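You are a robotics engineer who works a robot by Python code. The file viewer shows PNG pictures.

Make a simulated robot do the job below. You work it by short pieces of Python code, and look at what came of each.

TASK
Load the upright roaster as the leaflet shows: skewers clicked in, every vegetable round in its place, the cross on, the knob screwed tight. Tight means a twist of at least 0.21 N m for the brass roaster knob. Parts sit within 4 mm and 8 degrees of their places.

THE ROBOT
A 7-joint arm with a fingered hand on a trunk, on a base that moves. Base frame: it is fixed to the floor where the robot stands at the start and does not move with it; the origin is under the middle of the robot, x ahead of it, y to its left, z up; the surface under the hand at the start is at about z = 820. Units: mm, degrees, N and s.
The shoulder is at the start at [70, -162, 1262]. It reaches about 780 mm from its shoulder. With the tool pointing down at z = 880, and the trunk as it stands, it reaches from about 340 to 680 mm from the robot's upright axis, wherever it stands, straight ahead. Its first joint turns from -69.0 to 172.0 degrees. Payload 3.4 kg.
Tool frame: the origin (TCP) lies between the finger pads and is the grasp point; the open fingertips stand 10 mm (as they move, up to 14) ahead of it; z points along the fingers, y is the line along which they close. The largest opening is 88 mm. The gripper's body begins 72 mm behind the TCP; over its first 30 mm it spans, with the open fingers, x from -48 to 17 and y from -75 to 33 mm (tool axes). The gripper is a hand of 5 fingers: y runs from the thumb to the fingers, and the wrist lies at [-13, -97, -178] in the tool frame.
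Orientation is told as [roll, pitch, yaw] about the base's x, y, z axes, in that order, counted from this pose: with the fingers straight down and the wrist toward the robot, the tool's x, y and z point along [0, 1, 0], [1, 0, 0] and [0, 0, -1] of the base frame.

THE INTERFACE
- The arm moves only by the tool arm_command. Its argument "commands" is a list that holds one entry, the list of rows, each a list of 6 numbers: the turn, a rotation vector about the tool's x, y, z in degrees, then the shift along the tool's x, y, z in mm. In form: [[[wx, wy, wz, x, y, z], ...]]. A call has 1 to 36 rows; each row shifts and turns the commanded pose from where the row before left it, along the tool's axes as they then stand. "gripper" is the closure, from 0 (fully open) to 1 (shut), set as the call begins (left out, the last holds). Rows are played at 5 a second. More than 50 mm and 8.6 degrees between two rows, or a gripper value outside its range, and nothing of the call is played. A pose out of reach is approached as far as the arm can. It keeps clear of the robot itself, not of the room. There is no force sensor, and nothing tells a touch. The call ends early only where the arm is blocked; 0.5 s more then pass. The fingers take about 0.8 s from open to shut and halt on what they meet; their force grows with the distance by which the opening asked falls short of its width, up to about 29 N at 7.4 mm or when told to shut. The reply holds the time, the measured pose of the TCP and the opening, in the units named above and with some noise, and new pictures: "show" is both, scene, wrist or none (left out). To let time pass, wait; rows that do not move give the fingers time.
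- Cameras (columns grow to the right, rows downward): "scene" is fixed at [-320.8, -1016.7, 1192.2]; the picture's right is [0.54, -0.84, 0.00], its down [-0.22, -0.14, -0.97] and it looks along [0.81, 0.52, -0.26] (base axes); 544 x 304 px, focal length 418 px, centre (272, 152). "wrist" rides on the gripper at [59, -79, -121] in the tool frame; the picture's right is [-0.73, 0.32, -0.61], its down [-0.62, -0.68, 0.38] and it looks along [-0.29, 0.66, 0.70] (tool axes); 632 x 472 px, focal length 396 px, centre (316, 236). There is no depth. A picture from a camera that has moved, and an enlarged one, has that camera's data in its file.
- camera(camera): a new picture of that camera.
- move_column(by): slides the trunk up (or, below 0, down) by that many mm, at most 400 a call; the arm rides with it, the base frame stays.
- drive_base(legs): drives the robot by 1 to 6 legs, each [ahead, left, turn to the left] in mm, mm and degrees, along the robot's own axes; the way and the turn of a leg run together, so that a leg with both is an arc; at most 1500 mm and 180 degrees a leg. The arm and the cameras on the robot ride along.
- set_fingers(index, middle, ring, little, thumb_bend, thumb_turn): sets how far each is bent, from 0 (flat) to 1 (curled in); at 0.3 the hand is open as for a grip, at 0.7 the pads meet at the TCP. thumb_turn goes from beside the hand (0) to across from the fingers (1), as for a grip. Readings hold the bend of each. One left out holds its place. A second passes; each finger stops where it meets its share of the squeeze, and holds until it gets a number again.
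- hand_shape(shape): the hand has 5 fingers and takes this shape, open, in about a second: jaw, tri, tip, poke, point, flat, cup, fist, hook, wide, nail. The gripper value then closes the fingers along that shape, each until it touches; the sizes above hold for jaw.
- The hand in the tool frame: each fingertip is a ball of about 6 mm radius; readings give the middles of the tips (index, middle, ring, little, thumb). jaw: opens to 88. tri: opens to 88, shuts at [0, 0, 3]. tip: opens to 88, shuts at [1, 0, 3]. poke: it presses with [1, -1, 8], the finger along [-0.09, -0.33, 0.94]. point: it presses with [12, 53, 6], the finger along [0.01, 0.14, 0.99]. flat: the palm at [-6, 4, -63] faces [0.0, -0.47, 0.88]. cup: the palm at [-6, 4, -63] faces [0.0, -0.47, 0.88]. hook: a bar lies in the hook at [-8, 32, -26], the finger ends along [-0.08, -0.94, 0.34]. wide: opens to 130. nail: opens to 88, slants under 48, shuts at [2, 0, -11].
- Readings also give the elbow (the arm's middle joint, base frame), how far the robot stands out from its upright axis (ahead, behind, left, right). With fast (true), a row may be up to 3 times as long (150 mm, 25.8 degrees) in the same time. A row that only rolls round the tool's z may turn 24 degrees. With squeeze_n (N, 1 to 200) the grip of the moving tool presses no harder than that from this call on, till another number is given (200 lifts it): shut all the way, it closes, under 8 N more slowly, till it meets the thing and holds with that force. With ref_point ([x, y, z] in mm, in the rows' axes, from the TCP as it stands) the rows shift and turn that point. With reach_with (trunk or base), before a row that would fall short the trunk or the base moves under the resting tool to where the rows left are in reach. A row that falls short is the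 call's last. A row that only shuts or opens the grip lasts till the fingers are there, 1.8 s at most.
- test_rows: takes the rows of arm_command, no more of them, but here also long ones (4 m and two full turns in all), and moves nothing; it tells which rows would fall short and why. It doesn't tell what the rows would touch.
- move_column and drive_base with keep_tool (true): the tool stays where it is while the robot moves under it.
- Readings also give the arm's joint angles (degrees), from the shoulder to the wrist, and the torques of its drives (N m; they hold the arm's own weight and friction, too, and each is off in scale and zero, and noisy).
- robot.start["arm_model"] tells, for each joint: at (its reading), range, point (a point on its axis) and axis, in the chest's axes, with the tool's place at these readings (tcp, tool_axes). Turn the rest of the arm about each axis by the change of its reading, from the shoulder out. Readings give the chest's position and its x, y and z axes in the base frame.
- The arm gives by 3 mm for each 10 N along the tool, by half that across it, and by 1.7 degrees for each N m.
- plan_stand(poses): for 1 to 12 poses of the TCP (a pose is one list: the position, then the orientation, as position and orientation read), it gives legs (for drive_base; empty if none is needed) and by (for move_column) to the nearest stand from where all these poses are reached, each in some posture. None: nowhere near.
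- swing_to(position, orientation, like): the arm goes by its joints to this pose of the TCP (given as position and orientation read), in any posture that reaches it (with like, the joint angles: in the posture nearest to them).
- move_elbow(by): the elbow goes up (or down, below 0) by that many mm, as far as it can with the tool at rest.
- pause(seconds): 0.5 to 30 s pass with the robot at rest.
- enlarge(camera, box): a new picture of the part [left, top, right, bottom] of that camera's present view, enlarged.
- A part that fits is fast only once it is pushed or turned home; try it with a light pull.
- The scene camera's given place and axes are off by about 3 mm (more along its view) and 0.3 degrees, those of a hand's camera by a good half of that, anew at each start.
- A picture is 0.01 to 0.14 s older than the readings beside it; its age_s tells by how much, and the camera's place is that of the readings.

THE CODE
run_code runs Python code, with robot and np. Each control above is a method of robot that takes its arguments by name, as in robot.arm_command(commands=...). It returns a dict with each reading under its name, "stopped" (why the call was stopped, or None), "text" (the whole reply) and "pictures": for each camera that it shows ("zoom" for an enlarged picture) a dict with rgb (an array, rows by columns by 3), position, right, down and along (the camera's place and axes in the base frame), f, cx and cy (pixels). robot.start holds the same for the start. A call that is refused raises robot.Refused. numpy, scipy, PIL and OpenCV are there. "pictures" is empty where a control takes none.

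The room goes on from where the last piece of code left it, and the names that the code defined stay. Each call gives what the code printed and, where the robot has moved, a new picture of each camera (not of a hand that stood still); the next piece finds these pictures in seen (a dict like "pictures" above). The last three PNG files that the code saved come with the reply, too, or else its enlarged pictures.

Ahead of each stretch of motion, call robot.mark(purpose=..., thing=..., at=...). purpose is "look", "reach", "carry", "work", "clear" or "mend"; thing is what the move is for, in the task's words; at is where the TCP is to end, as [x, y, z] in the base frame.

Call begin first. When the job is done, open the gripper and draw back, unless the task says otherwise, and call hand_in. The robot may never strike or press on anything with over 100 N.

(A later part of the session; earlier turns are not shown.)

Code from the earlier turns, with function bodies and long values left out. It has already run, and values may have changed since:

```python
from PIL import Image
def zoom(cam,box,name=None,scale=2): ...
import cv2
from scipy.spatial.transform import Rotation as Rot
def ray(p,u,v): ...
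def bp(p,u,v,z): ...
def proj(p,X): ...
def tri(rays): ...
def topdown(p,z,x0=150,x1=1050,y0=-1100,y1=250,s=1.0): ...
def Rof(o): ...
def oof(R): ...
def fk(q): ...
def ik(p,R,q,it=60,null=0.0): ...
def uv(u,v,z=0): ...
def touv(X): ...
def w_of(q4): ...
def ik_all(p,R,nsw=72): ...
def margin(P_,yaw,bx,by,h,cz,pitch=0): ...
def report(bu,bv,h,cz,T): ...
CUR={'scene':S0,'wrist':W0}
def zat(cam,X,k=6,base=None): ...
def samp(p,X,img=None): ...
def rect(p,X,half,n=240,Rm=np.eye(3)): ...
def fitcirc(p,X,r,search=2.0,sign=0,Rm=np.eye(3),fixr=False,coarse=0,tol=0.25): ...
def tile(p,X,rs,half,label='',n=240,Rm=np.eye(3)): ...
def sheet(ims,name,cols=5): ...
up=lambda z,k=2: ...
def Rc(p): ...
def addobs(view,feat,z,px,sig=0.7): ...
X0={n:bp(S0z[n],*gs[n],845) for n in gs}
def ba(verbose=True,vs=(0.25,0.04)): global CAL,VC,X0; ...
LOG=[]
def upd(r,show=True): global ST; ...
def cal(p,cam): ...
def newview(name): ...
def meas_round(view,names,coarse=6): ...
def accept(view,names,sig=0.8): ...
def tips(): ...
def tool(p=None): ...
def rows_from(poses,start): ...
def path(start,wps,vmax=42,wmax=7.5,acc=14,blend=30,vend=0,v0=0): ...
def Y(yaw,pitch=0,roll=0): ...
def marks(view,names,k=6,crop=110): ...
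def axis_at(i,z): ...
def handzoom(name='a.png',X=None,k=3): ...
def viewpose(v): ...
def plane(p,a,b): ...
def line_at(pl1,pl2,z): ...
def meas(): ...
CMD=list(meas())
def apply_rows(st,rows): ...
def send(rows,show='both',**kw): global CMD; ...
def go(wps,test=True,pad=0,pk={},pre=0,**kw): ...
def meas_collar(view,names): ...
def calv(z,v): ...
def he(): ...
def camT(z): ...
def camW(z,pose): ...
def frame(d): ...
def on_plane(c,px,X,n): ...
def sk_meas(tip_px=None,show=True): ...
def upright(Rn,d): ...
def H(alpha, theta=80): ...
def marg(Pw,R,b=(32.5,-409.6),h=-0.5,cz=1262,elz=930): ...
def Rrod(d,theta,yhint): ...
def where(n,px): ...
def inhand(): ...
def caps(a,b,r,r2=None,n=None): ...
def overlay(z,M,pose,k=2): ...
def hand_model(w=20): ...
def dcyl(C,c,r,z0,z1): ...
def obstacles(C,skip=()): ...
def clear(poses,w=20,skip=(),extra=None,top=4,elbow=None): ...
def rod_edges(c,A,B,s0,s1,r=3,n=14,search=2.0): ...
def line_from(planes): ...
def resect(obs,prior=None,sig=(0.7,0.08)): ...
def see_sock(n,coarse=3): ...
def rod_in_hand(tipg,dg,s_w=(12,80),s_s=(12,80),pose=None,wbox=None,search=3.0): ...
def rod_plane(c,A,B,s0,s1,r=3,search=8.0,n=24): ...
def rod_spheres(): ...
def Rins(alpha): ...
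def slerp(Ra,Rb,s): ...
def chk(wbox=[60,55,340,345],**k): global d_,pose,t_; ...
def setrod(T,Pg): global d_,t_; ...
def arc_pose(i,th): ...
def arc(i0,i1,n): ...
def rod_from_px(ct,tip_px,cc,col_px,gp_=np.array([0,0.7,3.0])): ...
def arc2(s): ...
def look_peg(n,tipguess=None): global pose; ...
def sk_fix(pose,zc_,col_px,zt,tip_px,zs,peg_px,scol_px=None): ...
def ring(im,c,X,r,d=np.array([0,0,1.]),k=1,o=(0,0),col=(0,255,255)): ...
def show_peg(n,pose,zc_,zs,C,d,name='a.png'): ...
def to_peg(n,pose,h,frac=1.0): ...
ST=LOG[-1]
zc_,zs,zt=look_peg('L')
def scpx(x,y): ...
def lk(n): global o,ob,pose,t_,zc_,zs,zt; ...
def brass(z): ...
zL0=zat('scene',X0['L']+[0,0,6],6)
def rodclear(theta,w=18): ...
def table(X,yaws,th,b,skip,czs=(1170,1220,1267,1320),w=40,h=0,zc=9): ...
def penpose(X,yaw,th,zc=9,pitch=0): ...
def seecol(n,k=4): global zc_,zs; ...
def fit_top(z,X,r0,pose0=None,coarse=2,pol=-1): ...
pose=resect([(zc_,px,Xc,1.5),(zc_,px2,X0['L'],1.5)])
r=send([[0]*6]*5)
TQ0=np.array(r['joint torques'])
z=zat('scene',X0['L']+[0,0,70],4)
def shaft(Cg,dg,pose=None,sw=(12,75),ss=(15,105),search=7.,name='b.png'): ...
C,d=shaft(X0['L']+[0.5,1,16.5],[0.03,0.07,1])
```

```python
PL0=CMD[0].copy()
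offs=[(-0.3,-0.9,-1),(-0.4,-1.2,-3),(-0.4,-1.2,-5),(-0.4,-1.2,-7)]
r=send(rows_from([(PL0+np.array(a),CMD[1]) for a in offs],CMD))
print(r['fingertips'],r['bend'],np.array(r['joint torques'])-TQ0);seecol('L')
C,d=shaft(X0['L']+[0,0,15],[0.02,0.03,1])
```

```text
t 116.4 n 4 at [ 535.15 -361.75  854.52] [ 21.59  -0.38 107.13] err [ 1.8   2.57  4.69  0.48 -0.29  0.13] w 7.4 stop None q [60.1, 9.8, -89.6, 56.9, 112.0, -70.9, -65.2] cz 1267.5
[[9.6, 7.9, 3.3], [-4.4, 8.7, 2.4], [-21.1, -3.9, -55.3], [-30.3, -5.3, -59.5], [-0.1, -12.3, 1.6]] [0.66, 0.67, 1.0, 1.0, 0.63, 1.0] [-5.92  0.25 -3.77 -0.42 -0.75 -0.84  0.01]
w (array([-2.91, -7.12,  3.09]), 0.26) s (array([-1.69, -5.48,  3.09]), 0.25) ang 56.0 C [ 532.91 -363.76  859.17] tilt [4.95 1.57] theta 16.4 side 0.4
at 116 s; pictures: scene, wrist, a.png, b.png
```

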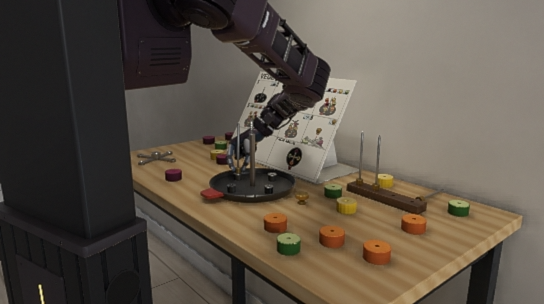

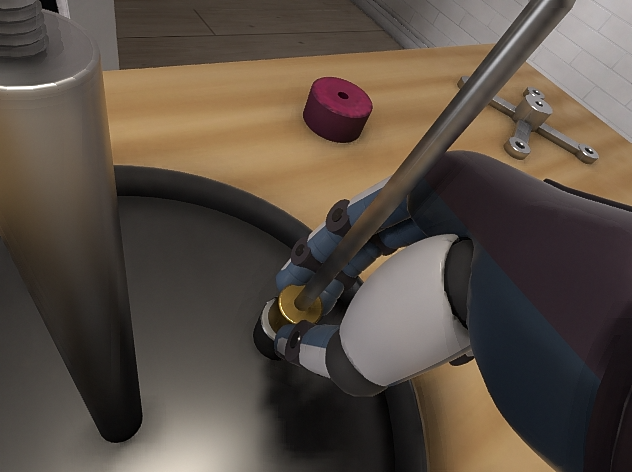

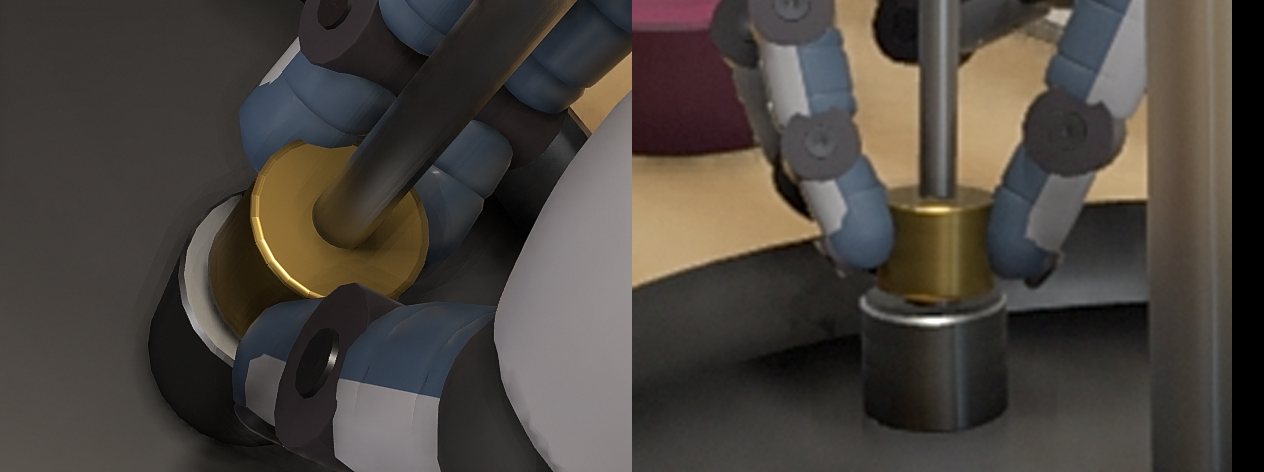

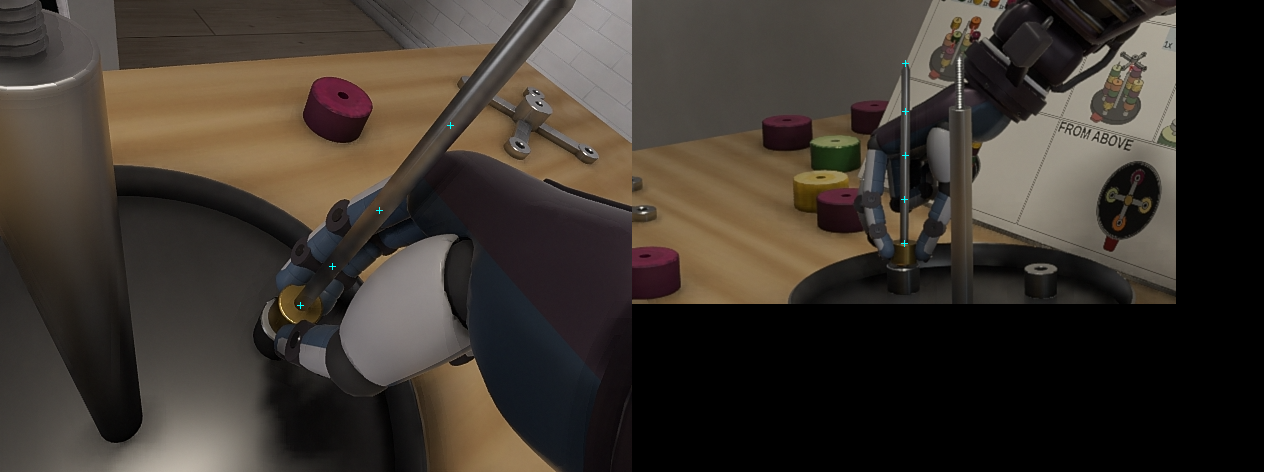

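```python
AM=robot.start['arm_model']
def jac(st):
    q=np.array(st['joint angles']);P=[np.array(x,float) for x in AM['point']];A=[np.array(x,float) for x in AM['axis']];T=np.array(AM['tcp'],float)
    for i in range(7):
        Rr=Rot.from_rotvec(A[i]/np.linalg.norm(A[i])*np.radians(q[i]-AM['at'][i]))
        for j in range(i+1,7):P[j]=P[i]+Rr.apply(P[j]-P[i]);A[j]=Rr.apply(A[j])
        T=P[i]+Rr.apply(T-P[i])
    Cx=np.array(st['chest axes']).T
    J=np.array([np.r_[Cx@np.cross(A[i],(T-P[i])/1000),Cx@A[i]] for i in range(7)])
    return J,Cx@T+st['chest position']
def force(st,tq0):
    J,T=jac(st);dt=np.array(st['joint torques'])-tq0;w=1/np.array([.5,.5,.4,.4,.15,.15,.08])
    F=np.linalg.lstsq(J[:,:3]*w[:,None],dt*w,rcond=None)[0];return F,dt-J[:,:3]@F
TQfree=np.array([12.75,-0.17,3.33,1.05,0.45,-0.06,-0.02])
print(jac(ST)[1],ST['position'])
print(force(LOG[-2],TQfree),force(ST,TQfree))
print(pose[1].T@force(ST,TQfree)[0])
```

```text
[ 535.35 -360.8   854.97] [535.6, -361.0, 855.2]
(array([ 1.75, -2.34, -1.36]), array([-0.07, -0.18,  0.16, -0.08, -0.03, -0.04, -0.02])) (array([ -4.81,  -3.87, -11.04]), array([-0.02, -0.55,  0.19, -0.39, -0.06, -0.09, -0.01]))
[ 1.17 -2.27 12.39]
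at 116 s; pictures: none, as the robot has not moved
```

```python
xh=np.array([-0.956,-0.292,0]);P0=CMD[0].copy()
r=send(rows_from([(P0+xh*a+[0,0,-b],CMD[1]) for a,b in((1.5,0),(3,1),(3.5,2))],CMD))
print(r['fingertips'],force(ST,TQfree)[0]);seecol('L')
C,d=shaft(X0['L']+[0,0,15],[0.03,0.02,1],search=9)
```

```text
t 117.4 n 3 at [ 533.47 -360.63  853.88] [ 21.48  -0.41 106.98] err [ 3.46  4.71  6.04  0.54 -0.38 -0.02] w 8.5 stop None q [59.9, 10.4, -89.6, 58.1, 111.7, -70.2, -64.7] cz 1267.6
[[8.6, 8.8, 3.2], [-6.1, 9.9, 1.8], [-21.1, -3.9, -55.3], [-30.3, -5.3, -59.5], [-0.1, -12.3, 1.6]] [ -8.63  -6.26 -14.55]
w (array([-0.72, -1.97,  3.  ]), 0.27) s (array([-0.23, -1.23,  3.09]), 0.25) ang 59.0 C [ 531.3  -363.74  859.33] tilt [2.85 1.21] theta 18.4 side 0.7
at 117 s; pictures: scene, wrist, a.png, b.png
```

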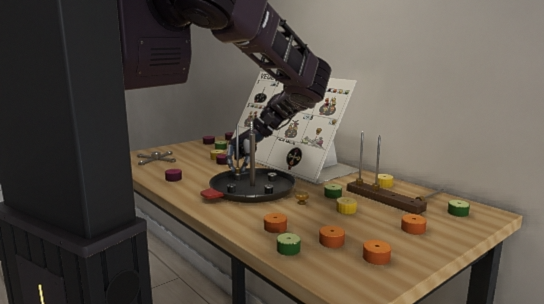

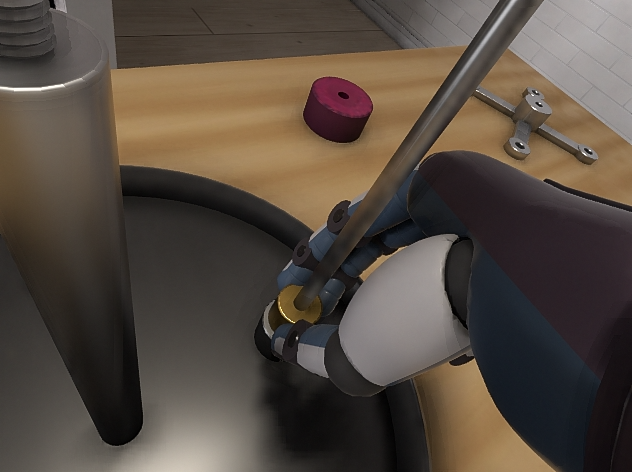

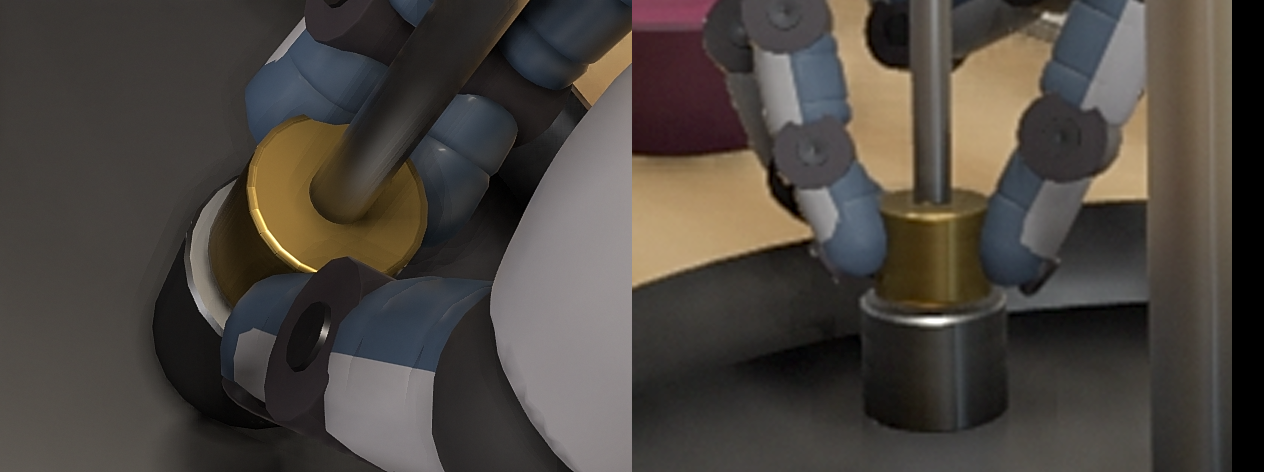

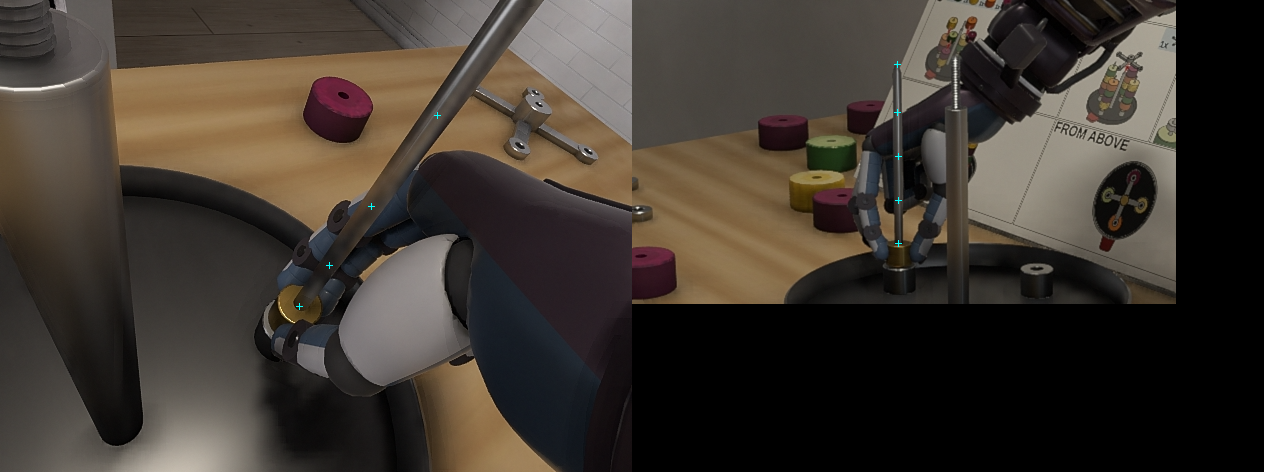

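```python
P0=CMD[0].copy();Pt=PL0+[-0.2,-1.0,0]
ps=[(P0+(Pt-P0)*k,CMD[1]) for k in(0.35,0.75,1)]+[(Pt+[0.6,0.4,2],CMD[1]),(Pt+[1,0.6,3.5],CMD[1])]
r=send(rows_from(ps,CMD))
print(r['fingertips'],force(ST,TQfree)[0]);seecol('L')
C,d=shaft(X0['L']+[0,0,16],[0.03,0.02,1],search=9)
```

```text
t 118.9 n 5 at [ 534.32 -363.16  860.16] [ 21.97  -0.31 107.02] err [-0.23  0.35 -0.17  0.3   0.06  0.02] w 7.0 stop None q [60.3, 10.5, -89.3, 58.5, 111.7, -71.1, -63.9] cz 1267.5
[[9.2, 8.9, 4.5], [-6.8, 9.7, 4.2], [-21.1, -3.9, -55.3], [-30.3, -5.3, -59.5], [-4.4, -11.0, 1.2]] [ 0.67 -2.68  1.54]
w (array([-2.54, -4.49,  3.09]), 0.28) s (array([-1.49, -4.28,  3.09]), 0.25) ang 58.0 C [ 532.98 -363.68  860.22] tilt [3.57 0.32] theta 18.5 side -0.4
at 119 s; pictures: scene, wrist, a.png, b.png
```

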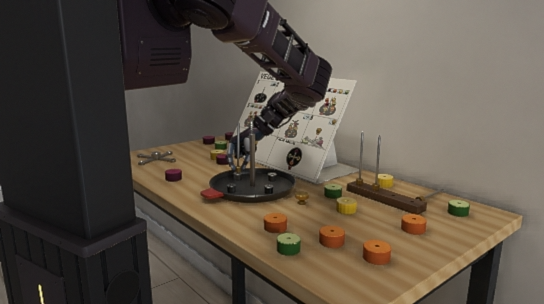

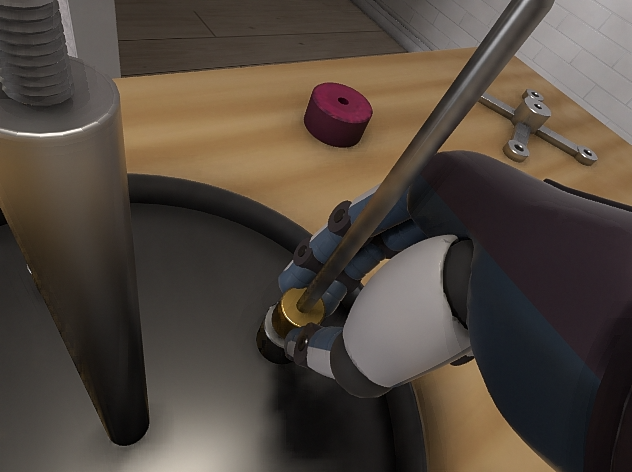

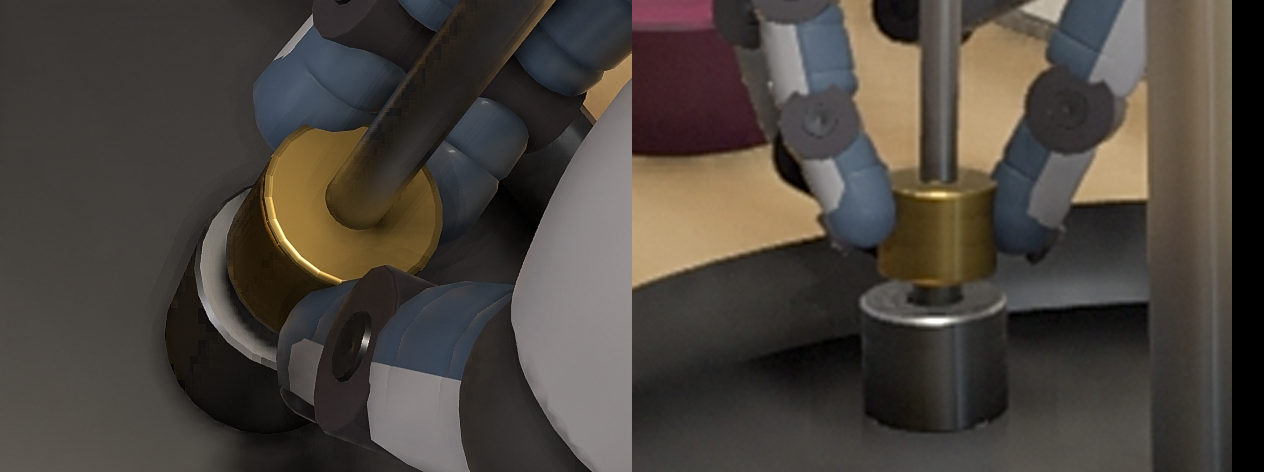

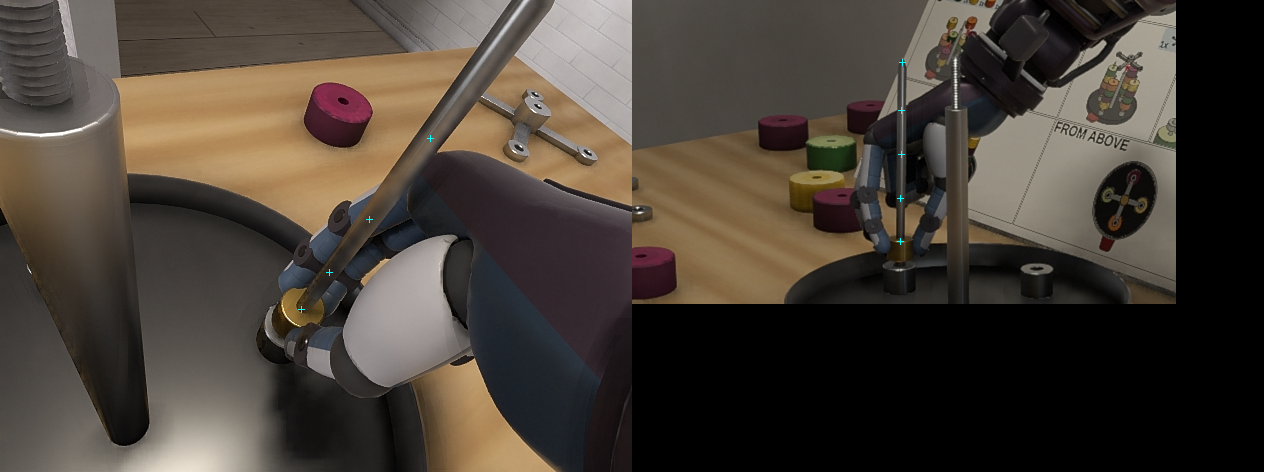

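```python
offs=[(0,-0.8,1),(-1.2,-1.4,-3),(-3,-2.2,-6.5),(-4.8,-3.0,-9.5),(-6.2,-3.9,-12),(-7,-4.4,-13.5)]
r=send(rows_from([(PL0+np.array(a),CMD[1]) for a in offs],CMD))
print(r['fingertips'],force(ST,TQfree));seecol('L')
C,d=shaft(X0['L']+[0,0,15],[0.02,0.01,1],search=9)
```

```text
t 120.3 n 6 at [ 533.01 -361.07  853.31] [ 21.32  -0.84 106.69] err [ 6.26  6.44  9.98  1.   -0.41 -0.32] w 9.3 stop None q [59.4, 10.8, -88.8, 58.6, 111.2, -70.1, -64.7] cz 1268.3
[[9.6, 7.9, 3.1], [-4.0, 9.1, 1.8], [-21.1, -3.9, -55.3], [-30.3, -5.3, -59.5], [-2.8, -12.5, 1.8]] (array([-10.83,  -8.07, -22.32]), array([-0.02, -0.12,  0.14,  0.16, -0.1 , -0.01,  0.05]))
w (array([-0.43, -1.2 ,  3.09]), 0.29) s (array([-1.86, -6.14,  3.09]), 0.25) ang 61.0 C [ 531.27 -365.11  859.3 ] tilt [ 2.2  -2.04] theta 19.8 side -1.7
at 120 s; pictures: scene, wrist, a.png, b.png
```

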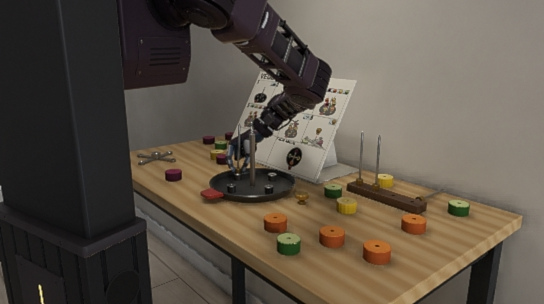

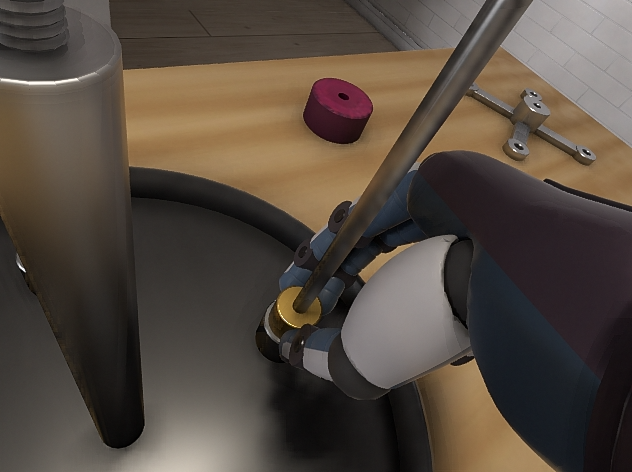

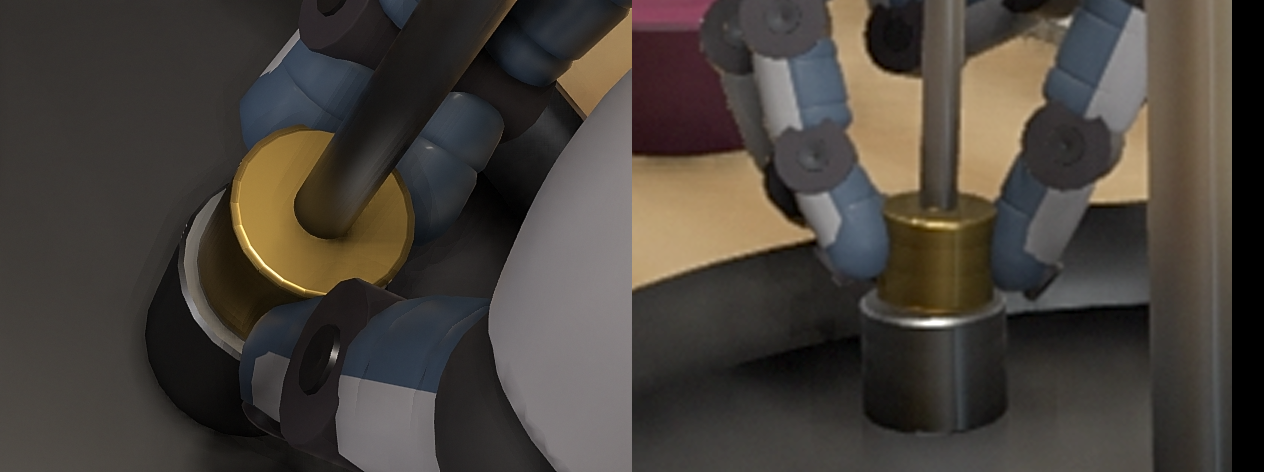

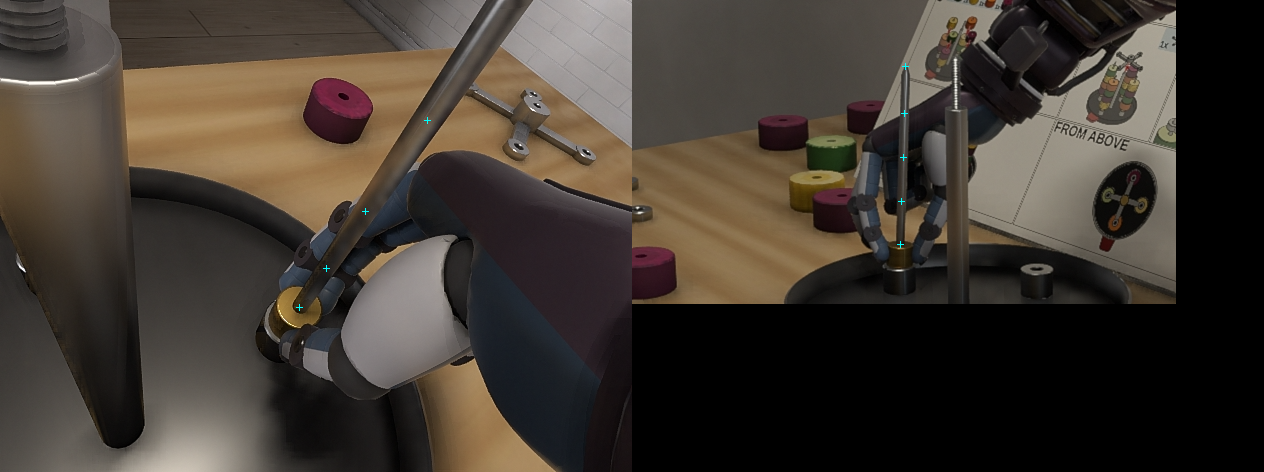

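```python
def gapim(n,k=6):
    z=zat('scene',X0[n]+[0,0,6],6);oo=(proj(cal(z,'scene'),X0[n]+[0,0,6])*k-[210,200]).astype(int).clip(0)
    im=up(z,k)[oo[1]:oo[1]+400,oo[0]:oo[0]+420];return np.clip(im.astype(float)**0.8*4,0,255).astype(np.uint8)
oo=(proj(cal(zL0,'scene'),X0['L']+[0,0,6])*6-[210,200]).astype(int);g0=np.clip(up(zL0,6)[oo[1]:oo[1]+400,oo[0]:oo[0]+420].astype(float)**0.8*4,0,255).astype(np.uint8)
g1=gapim('L')
sheet([g0,g1],'a.png')
```

```text
at 120 s; pictures: a.png
```

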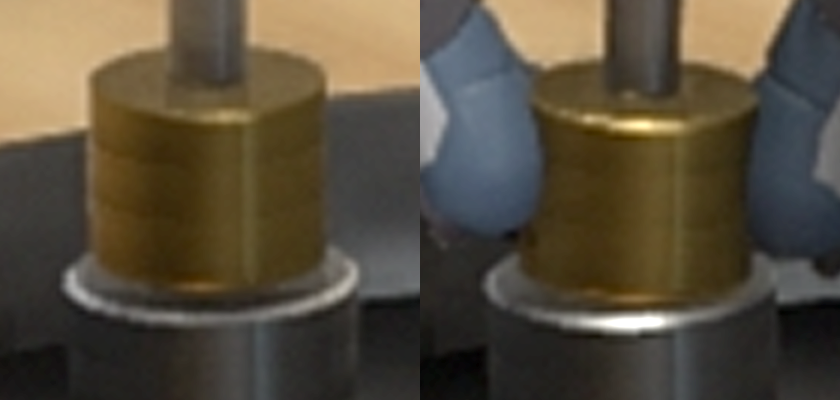

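```python
offs=[(-8,-4.0,-14.5),(-8.8,-3.8,-15.5),(-8.8,-3.8,-15.5)]
r=send(rows_from([(PL0+np.array(a),CMD[1]) for a in offs],CMD))
print(r['fingertips'],force(ST,TQfree)[0]);g2=gapim('L')
C,d=shaft(X0['L']+[0,0,15],[0.02,0.0,1],search=9)
offs=[(-6,-3,-11),(-3,-1.8,-6),(-0.8,-1,-2),(0,-0.6,0.5),(0.4,-0.2,2)]
r=send(rows_from([(PL0+np.array(a),CMD[1]) for a in offs],CMD))
print(r['fingertips'],force(ST,TQfree)[0]);g3=gapim('L')
C,d=shaft(X0['L']+[0,0,15],[0.02,0.0,1],search=9)
sheet([g1,g2,g3],'a.png')
```

```text
t 121.0 n 3 at [ 531.78 -361.17  852.56] [ 21.18  -0.83 106.51] err [ 6.83  5.75 11.24  1.03 -0.55 -0.49] w 9.7 stop None q [59.2, 10.8, -88.8, 58.8, 111.0, -69.8, -64.4] cz 1268.2
[[8.5, 6.8, 3.3], [-4.4, 9.0, 1.4], [-21.1, -3.9, -55.3], [-30.3, -5.3, -59.5], [-3.8, -14.4, 1.3]] [-13.23  -7.62 -24.65]
w (array([ 0.11, -0.57,  3.09]), 0.28) s (array([-1.37, -4.51,  3.18]), 0.26) ang 60.0 C [ 530.74 -365.14  859.33] tilt [ 1.99 -1.86] theta 19.8 side -1.5
t 122.4 n 5 at [ 532.43 -363.47  858.36] [ 21.96  -0.31 107.04] err [-1.72 -0.16 -0.47  0.31  0.05  0.04] w 6.9 stop None q [59.9, 10.5, -88.5, 58.4, 111.0, -71.4, -63.7] cz 1266.5
[[9.2, 7.8, 2.9], [-7.6, 7.9, 2.5], [-21.1, -3.9, -55.3], [-30.3, -5.3, -59.5], [-4.9, -10.4, 1.0]] [-0.03 -1.88  1.64]
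w (array([-1.54, -6.77,  3.18]), 0.25) s (array([-1.94, -4.89,  3.09]), 0.25) ang 55.0 C [ 531.41 -365.39  859.33] tilt [5.81 1.15] theta 16.1 side -0.3
at 122 s; pictures: scene, wrist, b.png, a.png
```

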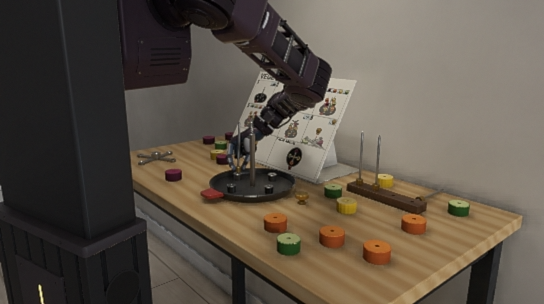

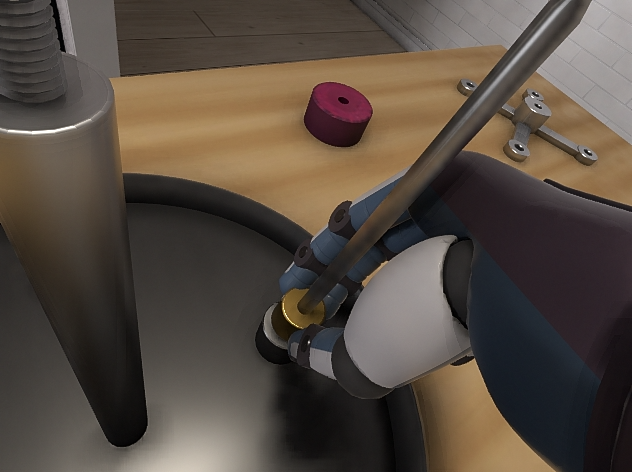

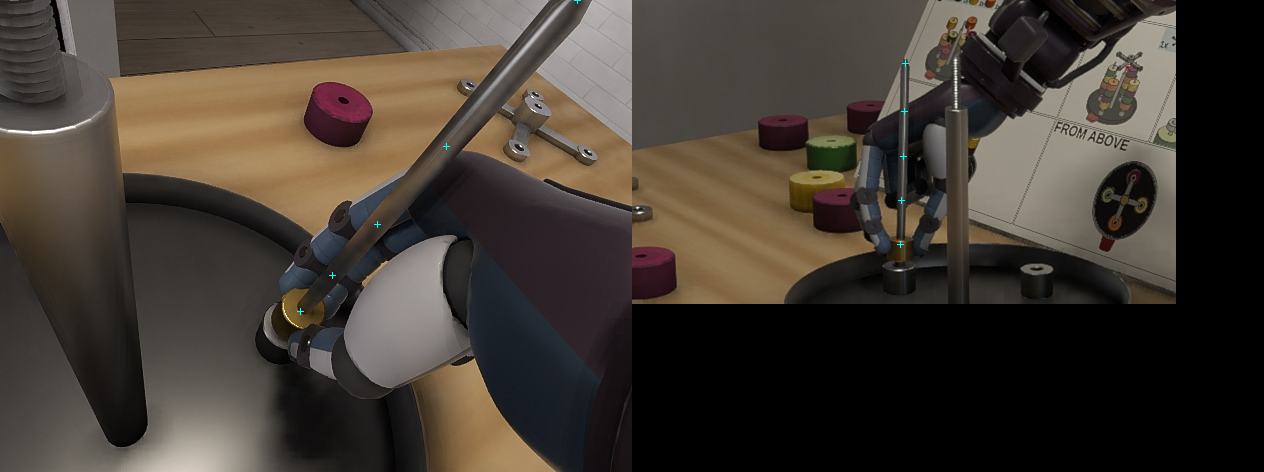

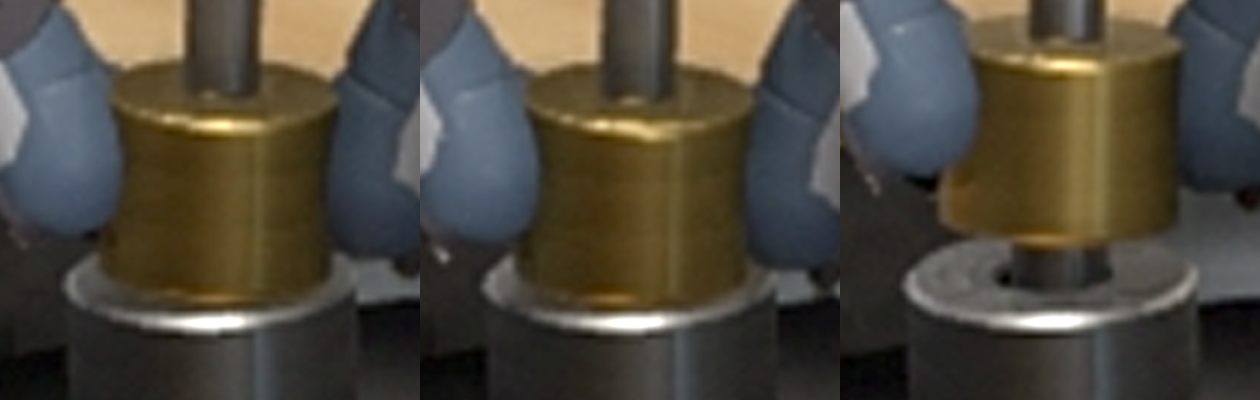

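```python
def sock_scene(names='FRB'):
    out={};ts=[]
    for n in names:
        z=zat('scene',X0[n],6);zc=cal(z,'scene');c,r_,e=fitcirc(zc,X0[n],10.85,1.2,-1,coarse=3,fixr=True);out[n]=c-X0[n];ts.append(tile(zc,c,r_,20,n))
        print(n,(c-X0[n])[:2].round(2),round(e,2))
    return out,ts
oS,ts=sock_scene()
zpost=zat('scene',X0['tip'],6);print(proj(cal(zpost,'scene'),X0['tip']))
px2,rr,e,t2=fit_top(zat('wrist',X0['L'],4,cal(CUR['wrist'],'wrist')),X0['L'],10.85,coarse=3)
im=zpost['rgb'].copy();cv2.drawMarker(im,tuple(int(round(v)) for v in proj(cal(zpost,'scene'),X0['tip'])),(0,255,255),0,9)
sheet(ts+[t2],'a.png');Image.fromarray(cv2.resize(im,None,fx=2,fy=2)).save('b.png')
print({k:X0[k] for k in('F','L','B','R','tip')})
```

```text
F [-0.76 -0.75] 0.27
R [-0.42 -0.53] 0.29
B [-0.34 -0.23] 0.32
[262.04 158.08]
{'F': array([ 447.97, -407.24,  844.36]), 'L': array([ 530.84, -364.  ,  844.36]), 'B': array([ 574.09, -446.86,  844.37]), 'R': array([ 491.22, -490.11,  844.36]), 'tip': array([ 511.03, -426.97,  997.93])}
at 122 s; pictures: a.png, b.png
```

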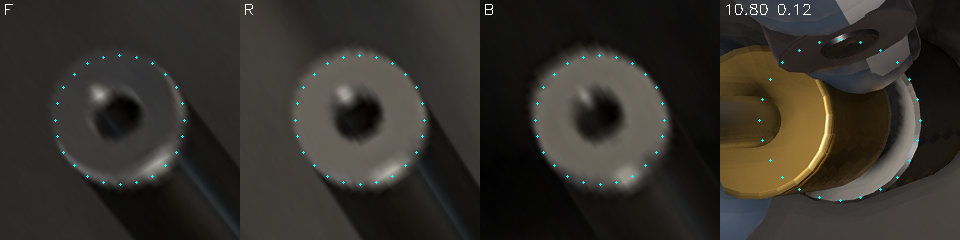

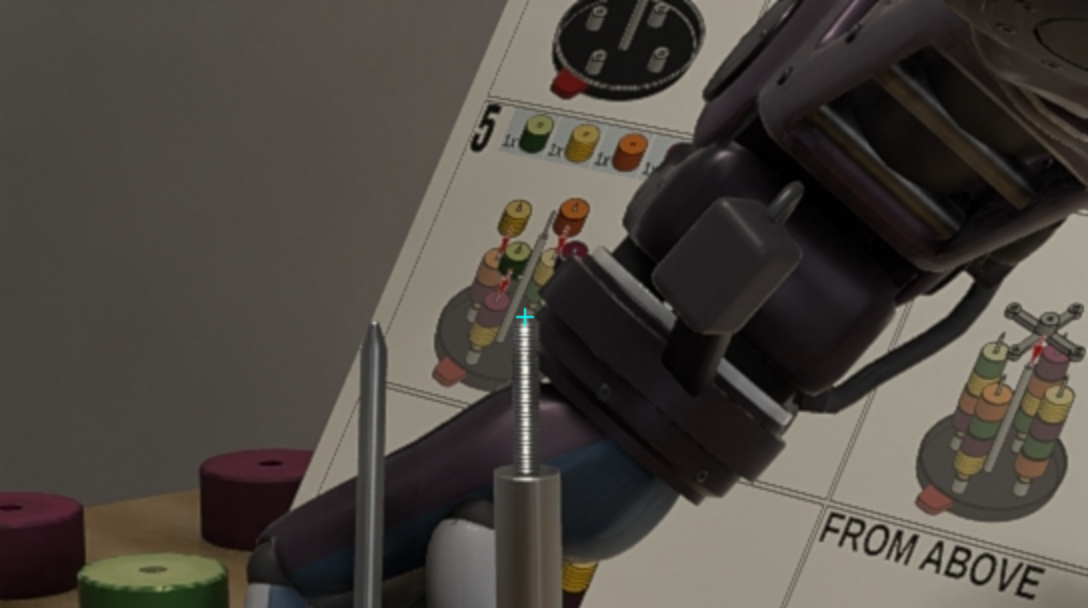

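```python
for k in('F','L','B','R','tip'):X0[k]=X0[k]+[-0.4,-0.4,0]
robot.mark(purpose='mend',thing='skewer',at=[532,-364,859])
Rc0=CMD[1].copy();GP=np.array([0,0,3.])
r=send(rows_from([(PL0+[-0.4,-0.9,-0.8],Rc0)],CMD),show='none') if False else None
r=send(rows_from([(PL0+[-0.2,-0.8,-0.6],Rc0)],CMD))
Rn=Rc0@Rot.from_rotvec([0,np.radians(3),0]).as_matrix()
if abs(oof(Rn)[0]-19)>1:Rn=Rc0@Rot.from_rotvec([0,-np.radians(3),0]).as_matrix()
PL1=PL0+Rc0@GP-Rn@GP+[-0.4,-0.4,3.4]+0.7*xh;print(oof(Rn),PL1)
r=send([[0]*6]*2+rows_from([((CMD[0]+PL1)/2,slerp(Rc0,Rn,.5)),(PL1,Rn)],CMD),gripper=0.66)
print(r['fingertips']);seecol('L')
px2,rr,e,t2=fit_top(zc_,X0['L'],10.85);pose=resect([(zc_,px2,X0['L'],1.5)]);print(rr,'grip point in tool',pose[1].T@(X0['L']+[0,0,12.5]-pose[0]))
```

```text
t 123.1 n 1 at [ 532.92 -363.39  855.89] [ 21.97  -0.21 107.01] err [-0.63  0.53 -0.34  0.21  0.04  0.01] w 8.1 stop None q [59.7, 10.5, -88.6, 58.3, 110.8, -71.3, -63.9] cz 1266.7
[ 19.   0. 107.] [ 532.54 -363.76  860.28]
t 125.2 n 4 at [ 532.07 -363.1   860.63] [ 19.27  -0.04 107.11] err [-0.47  0.67  0.35 -0.04  0.27  0.11] w 30.8 stop None q [60.0, 12.7, -88.7, 63.6, 108.9, -68.5, -61.9] cz 1266.7
[[7.7, 20.1, 3.9], [-6.8, 20.7, 3.4], [-20.7, -5.9, -45.7], [-31.1, -6.9, -52.1], [0.5, -22.2, 3.4]]
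resect [-0.48 -0.67 -0.3  -0.    0.    0.  ] res [-0.25  0.06]
10.746443643589856 grip point in tool [ 0.07 -0.27  3.7 ]
at 125 s; pictures: scene, wrist, a.png
```

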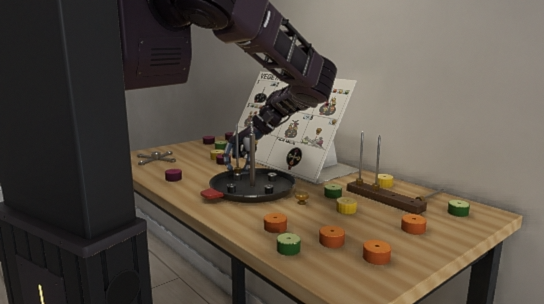

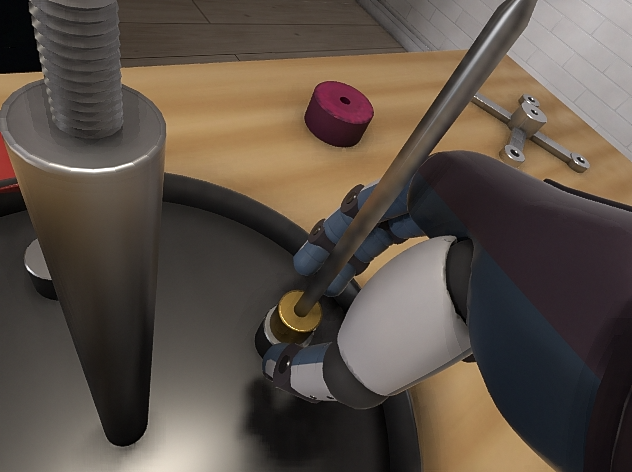

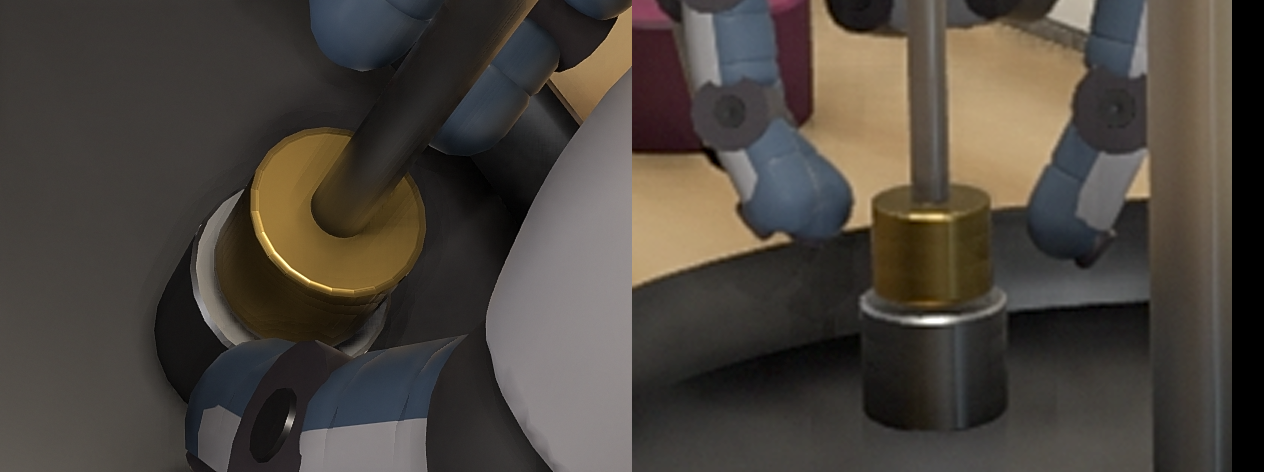

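```python
robot.mark(purpose='work',thing='skewer',at=[532,-364,857])
PL1=PL1+[0,-0.3,-0.7]
r=send(rows_from([(PL1,Rn)],CMD)+[[0]*6]*6,gripper=1.0,squeeze_n=16)
print(r['fingertips'],r['joint torques']);TQ1=np.array(r['joint torques']);seecol('L')
C,d=shaft(X0['L']+[0,0,16],[0.02,0.0,1],search=9)
```

```text
t 127.5 n 7 at [ 532.75 -364.41  858.78] [ 19.3   -0.09 107.07] err [ 0.21 -0.34 -0.81  0.    0.31  0.07] w 11.9 stop None q [59.9, 12.6, -88.7, 63.4, 108.9, -68.5, -62.1] cz 1266.7
[[7.4, 12.3, 3.6], [-7.6, 10.2, 4.2], [-21.4, -6.2, -52.8], [-30.0, -7.3, -58.8], [-0.8, -12.0, 2.6]] [11.98, -0.53, 3.28, 1.49, 0.48, -0.24, 0.02]
w (array([-0.4 ,  0.06,  2.91]), 0.27) s (array([1.77, 6.54, 3.  ]), 0.24) ang 58.0 C [ 530.77 -362.9   860.27] tilt [0.38 3.26] theta 18.0 side 3.1
at 128 s; pictures: scene, wrist, a.png, b.png
```

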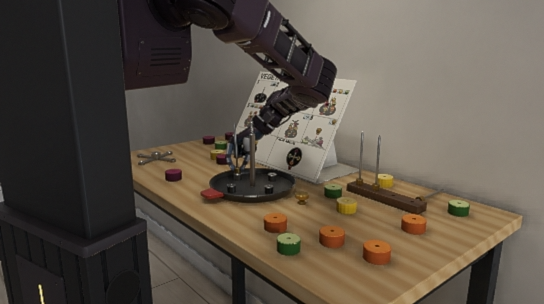

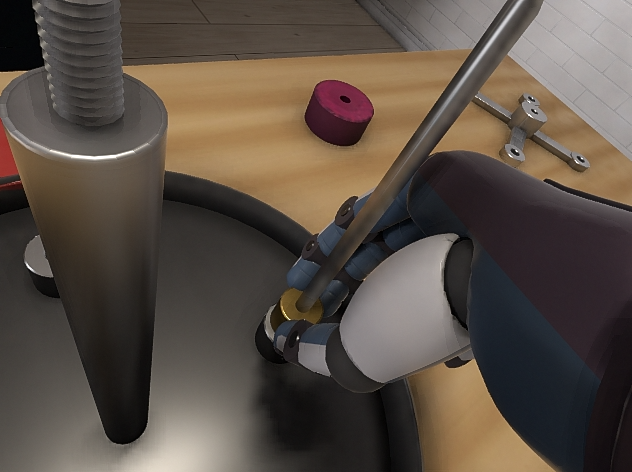

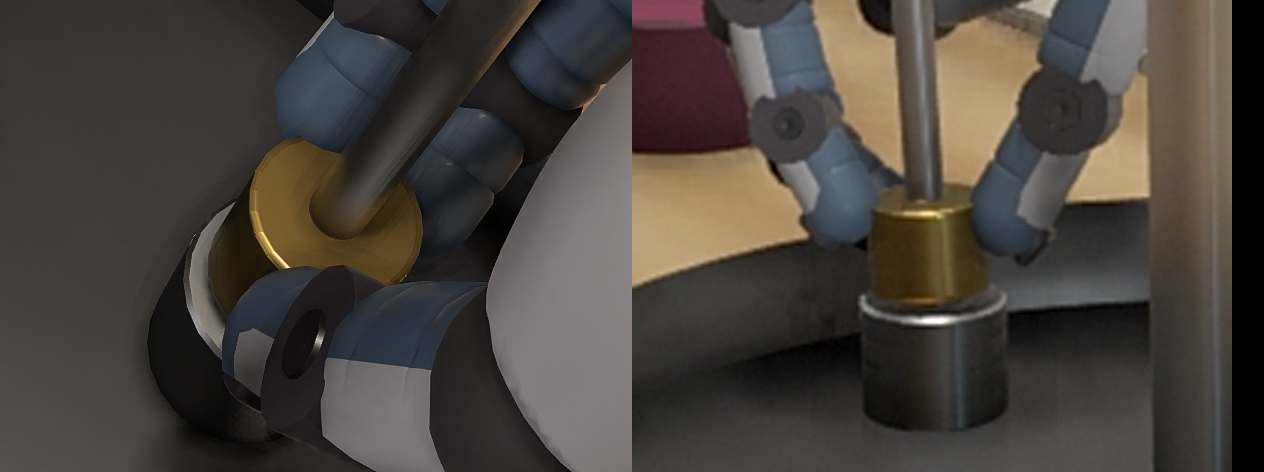

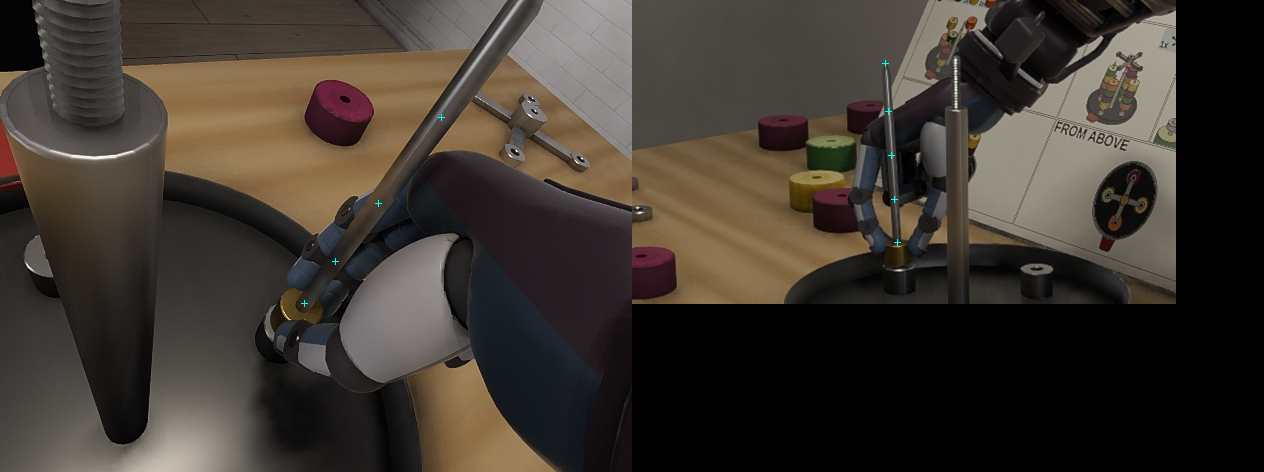

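```python
offs=[(-0.4,-0.7,-1.2),(-1.4,-1.3,-3.5),(-3,-2.2,-6),(-4.6,-3,-8.5)]
r=send(rows_from([(PL1+np.array(a),Rn) for a in offs],CMD))
print(r['fingertips'],force(ST,TQ1)[0]);g2=gapim('L')
C,d=shaft(X0['L']+[0,0,15],[0.02,0.0,1],search=9)
sheet([g0,g2],'a.png')
```

```text
t 128.6 n 4 at [ 530.32 -364.09  857.46] [ 18.97  -0.41 106.92] err [ 2.38  2.97  6.38  0.41  0.09 -0.08] w 11.7 stop None q [60.3, 13.2, -90.2, 64.0, 110.2, -67.1, -62.7] cz 1266.8
[[8.3, 10.5, 3.3], [-7.7, 9.4, 3.4], [-21.0, -4.6, -55.0], [-30.6, -3.8, -58.7], [-0.6, -12.5, 1.7]] [ -6.73  -3.29 -13.27]
w (array([0.86, 2.57, 3.  ]), 0.26) s (array([0.83, 3.46, 3.  ]), 0.25) ang 58.0 C [ 529.9  -364.33  859.35] tilt [-0.51  0.83] theta 19.2 side 1.4
at 129 s; pictures: scene, wrist, b.png, a.png
```

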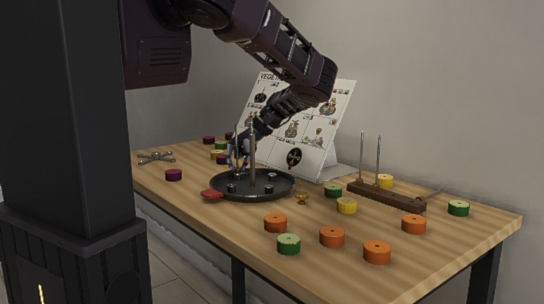

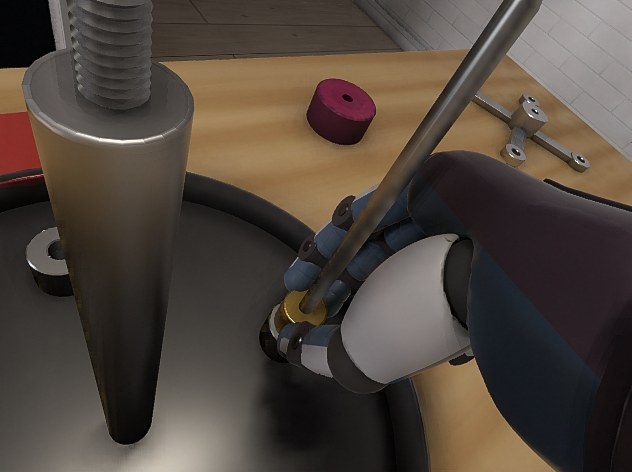

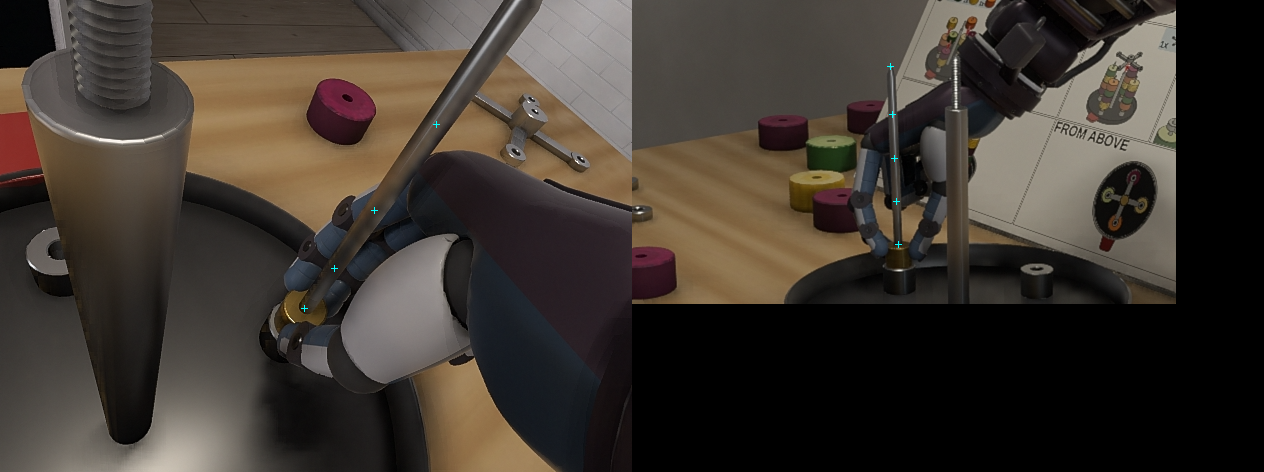

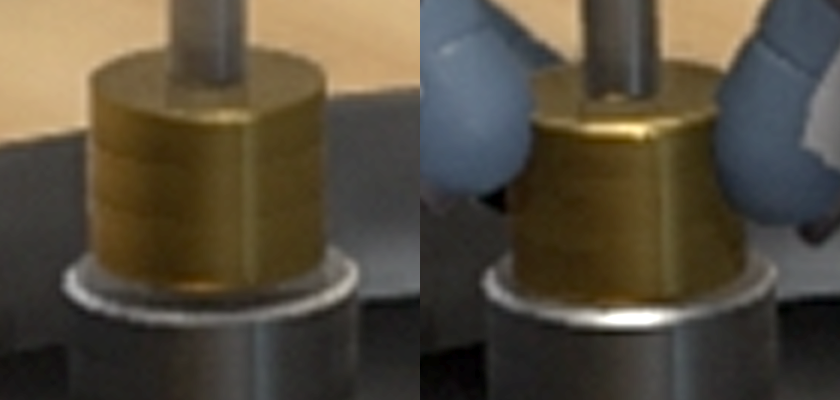

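```python
offs=[(-5.2,-3.7,-10.5),(-5.8,-4.4,-12.5)]
r=send(rows_from([(PL1+np.array(a),Rn) for a in offs],CMD))
print(r['fingertips'],force(ST,TQ1)[0]);g3=gapim('L')
C,d=shaft(X0['L']+[0,0,15],[0.0,0.0,1],search=9)
sheet([g0,g2,g3],'a.png')
```

```text
t 129.2 n 2 at [ 530.52 -365.42  856.17] [ 18.82  -0.57 106.82] err [ 3.78  3.04  9.08  0.6  -0.   -0.18] w 11.4 stop None q [60.1, 13.3, -90.1, 64.0, 110.1, -67.0, -63.0] cz 1267.6
[[6.7, 11.0, 2.9], [-8.9, 11.3, 3.1], [-21.0, -4.6, -55.0], [-30.6, -3.8, -58.7], [-2.5, -10.3, 1.4]] [ -8.7   -4.49 -20.86]
w (array([0.28, 0.83, 3.  ]), 0.26) s (array([0.6 , 2.17, 3.  ]), 0.24) ang 58.0 C [ 530.24 -364.13  859.35] tilt [-0.59  0.81] theta 19.2 side 1.5
at 129 s; pictures: scene, wrist, b.png, a.png
```

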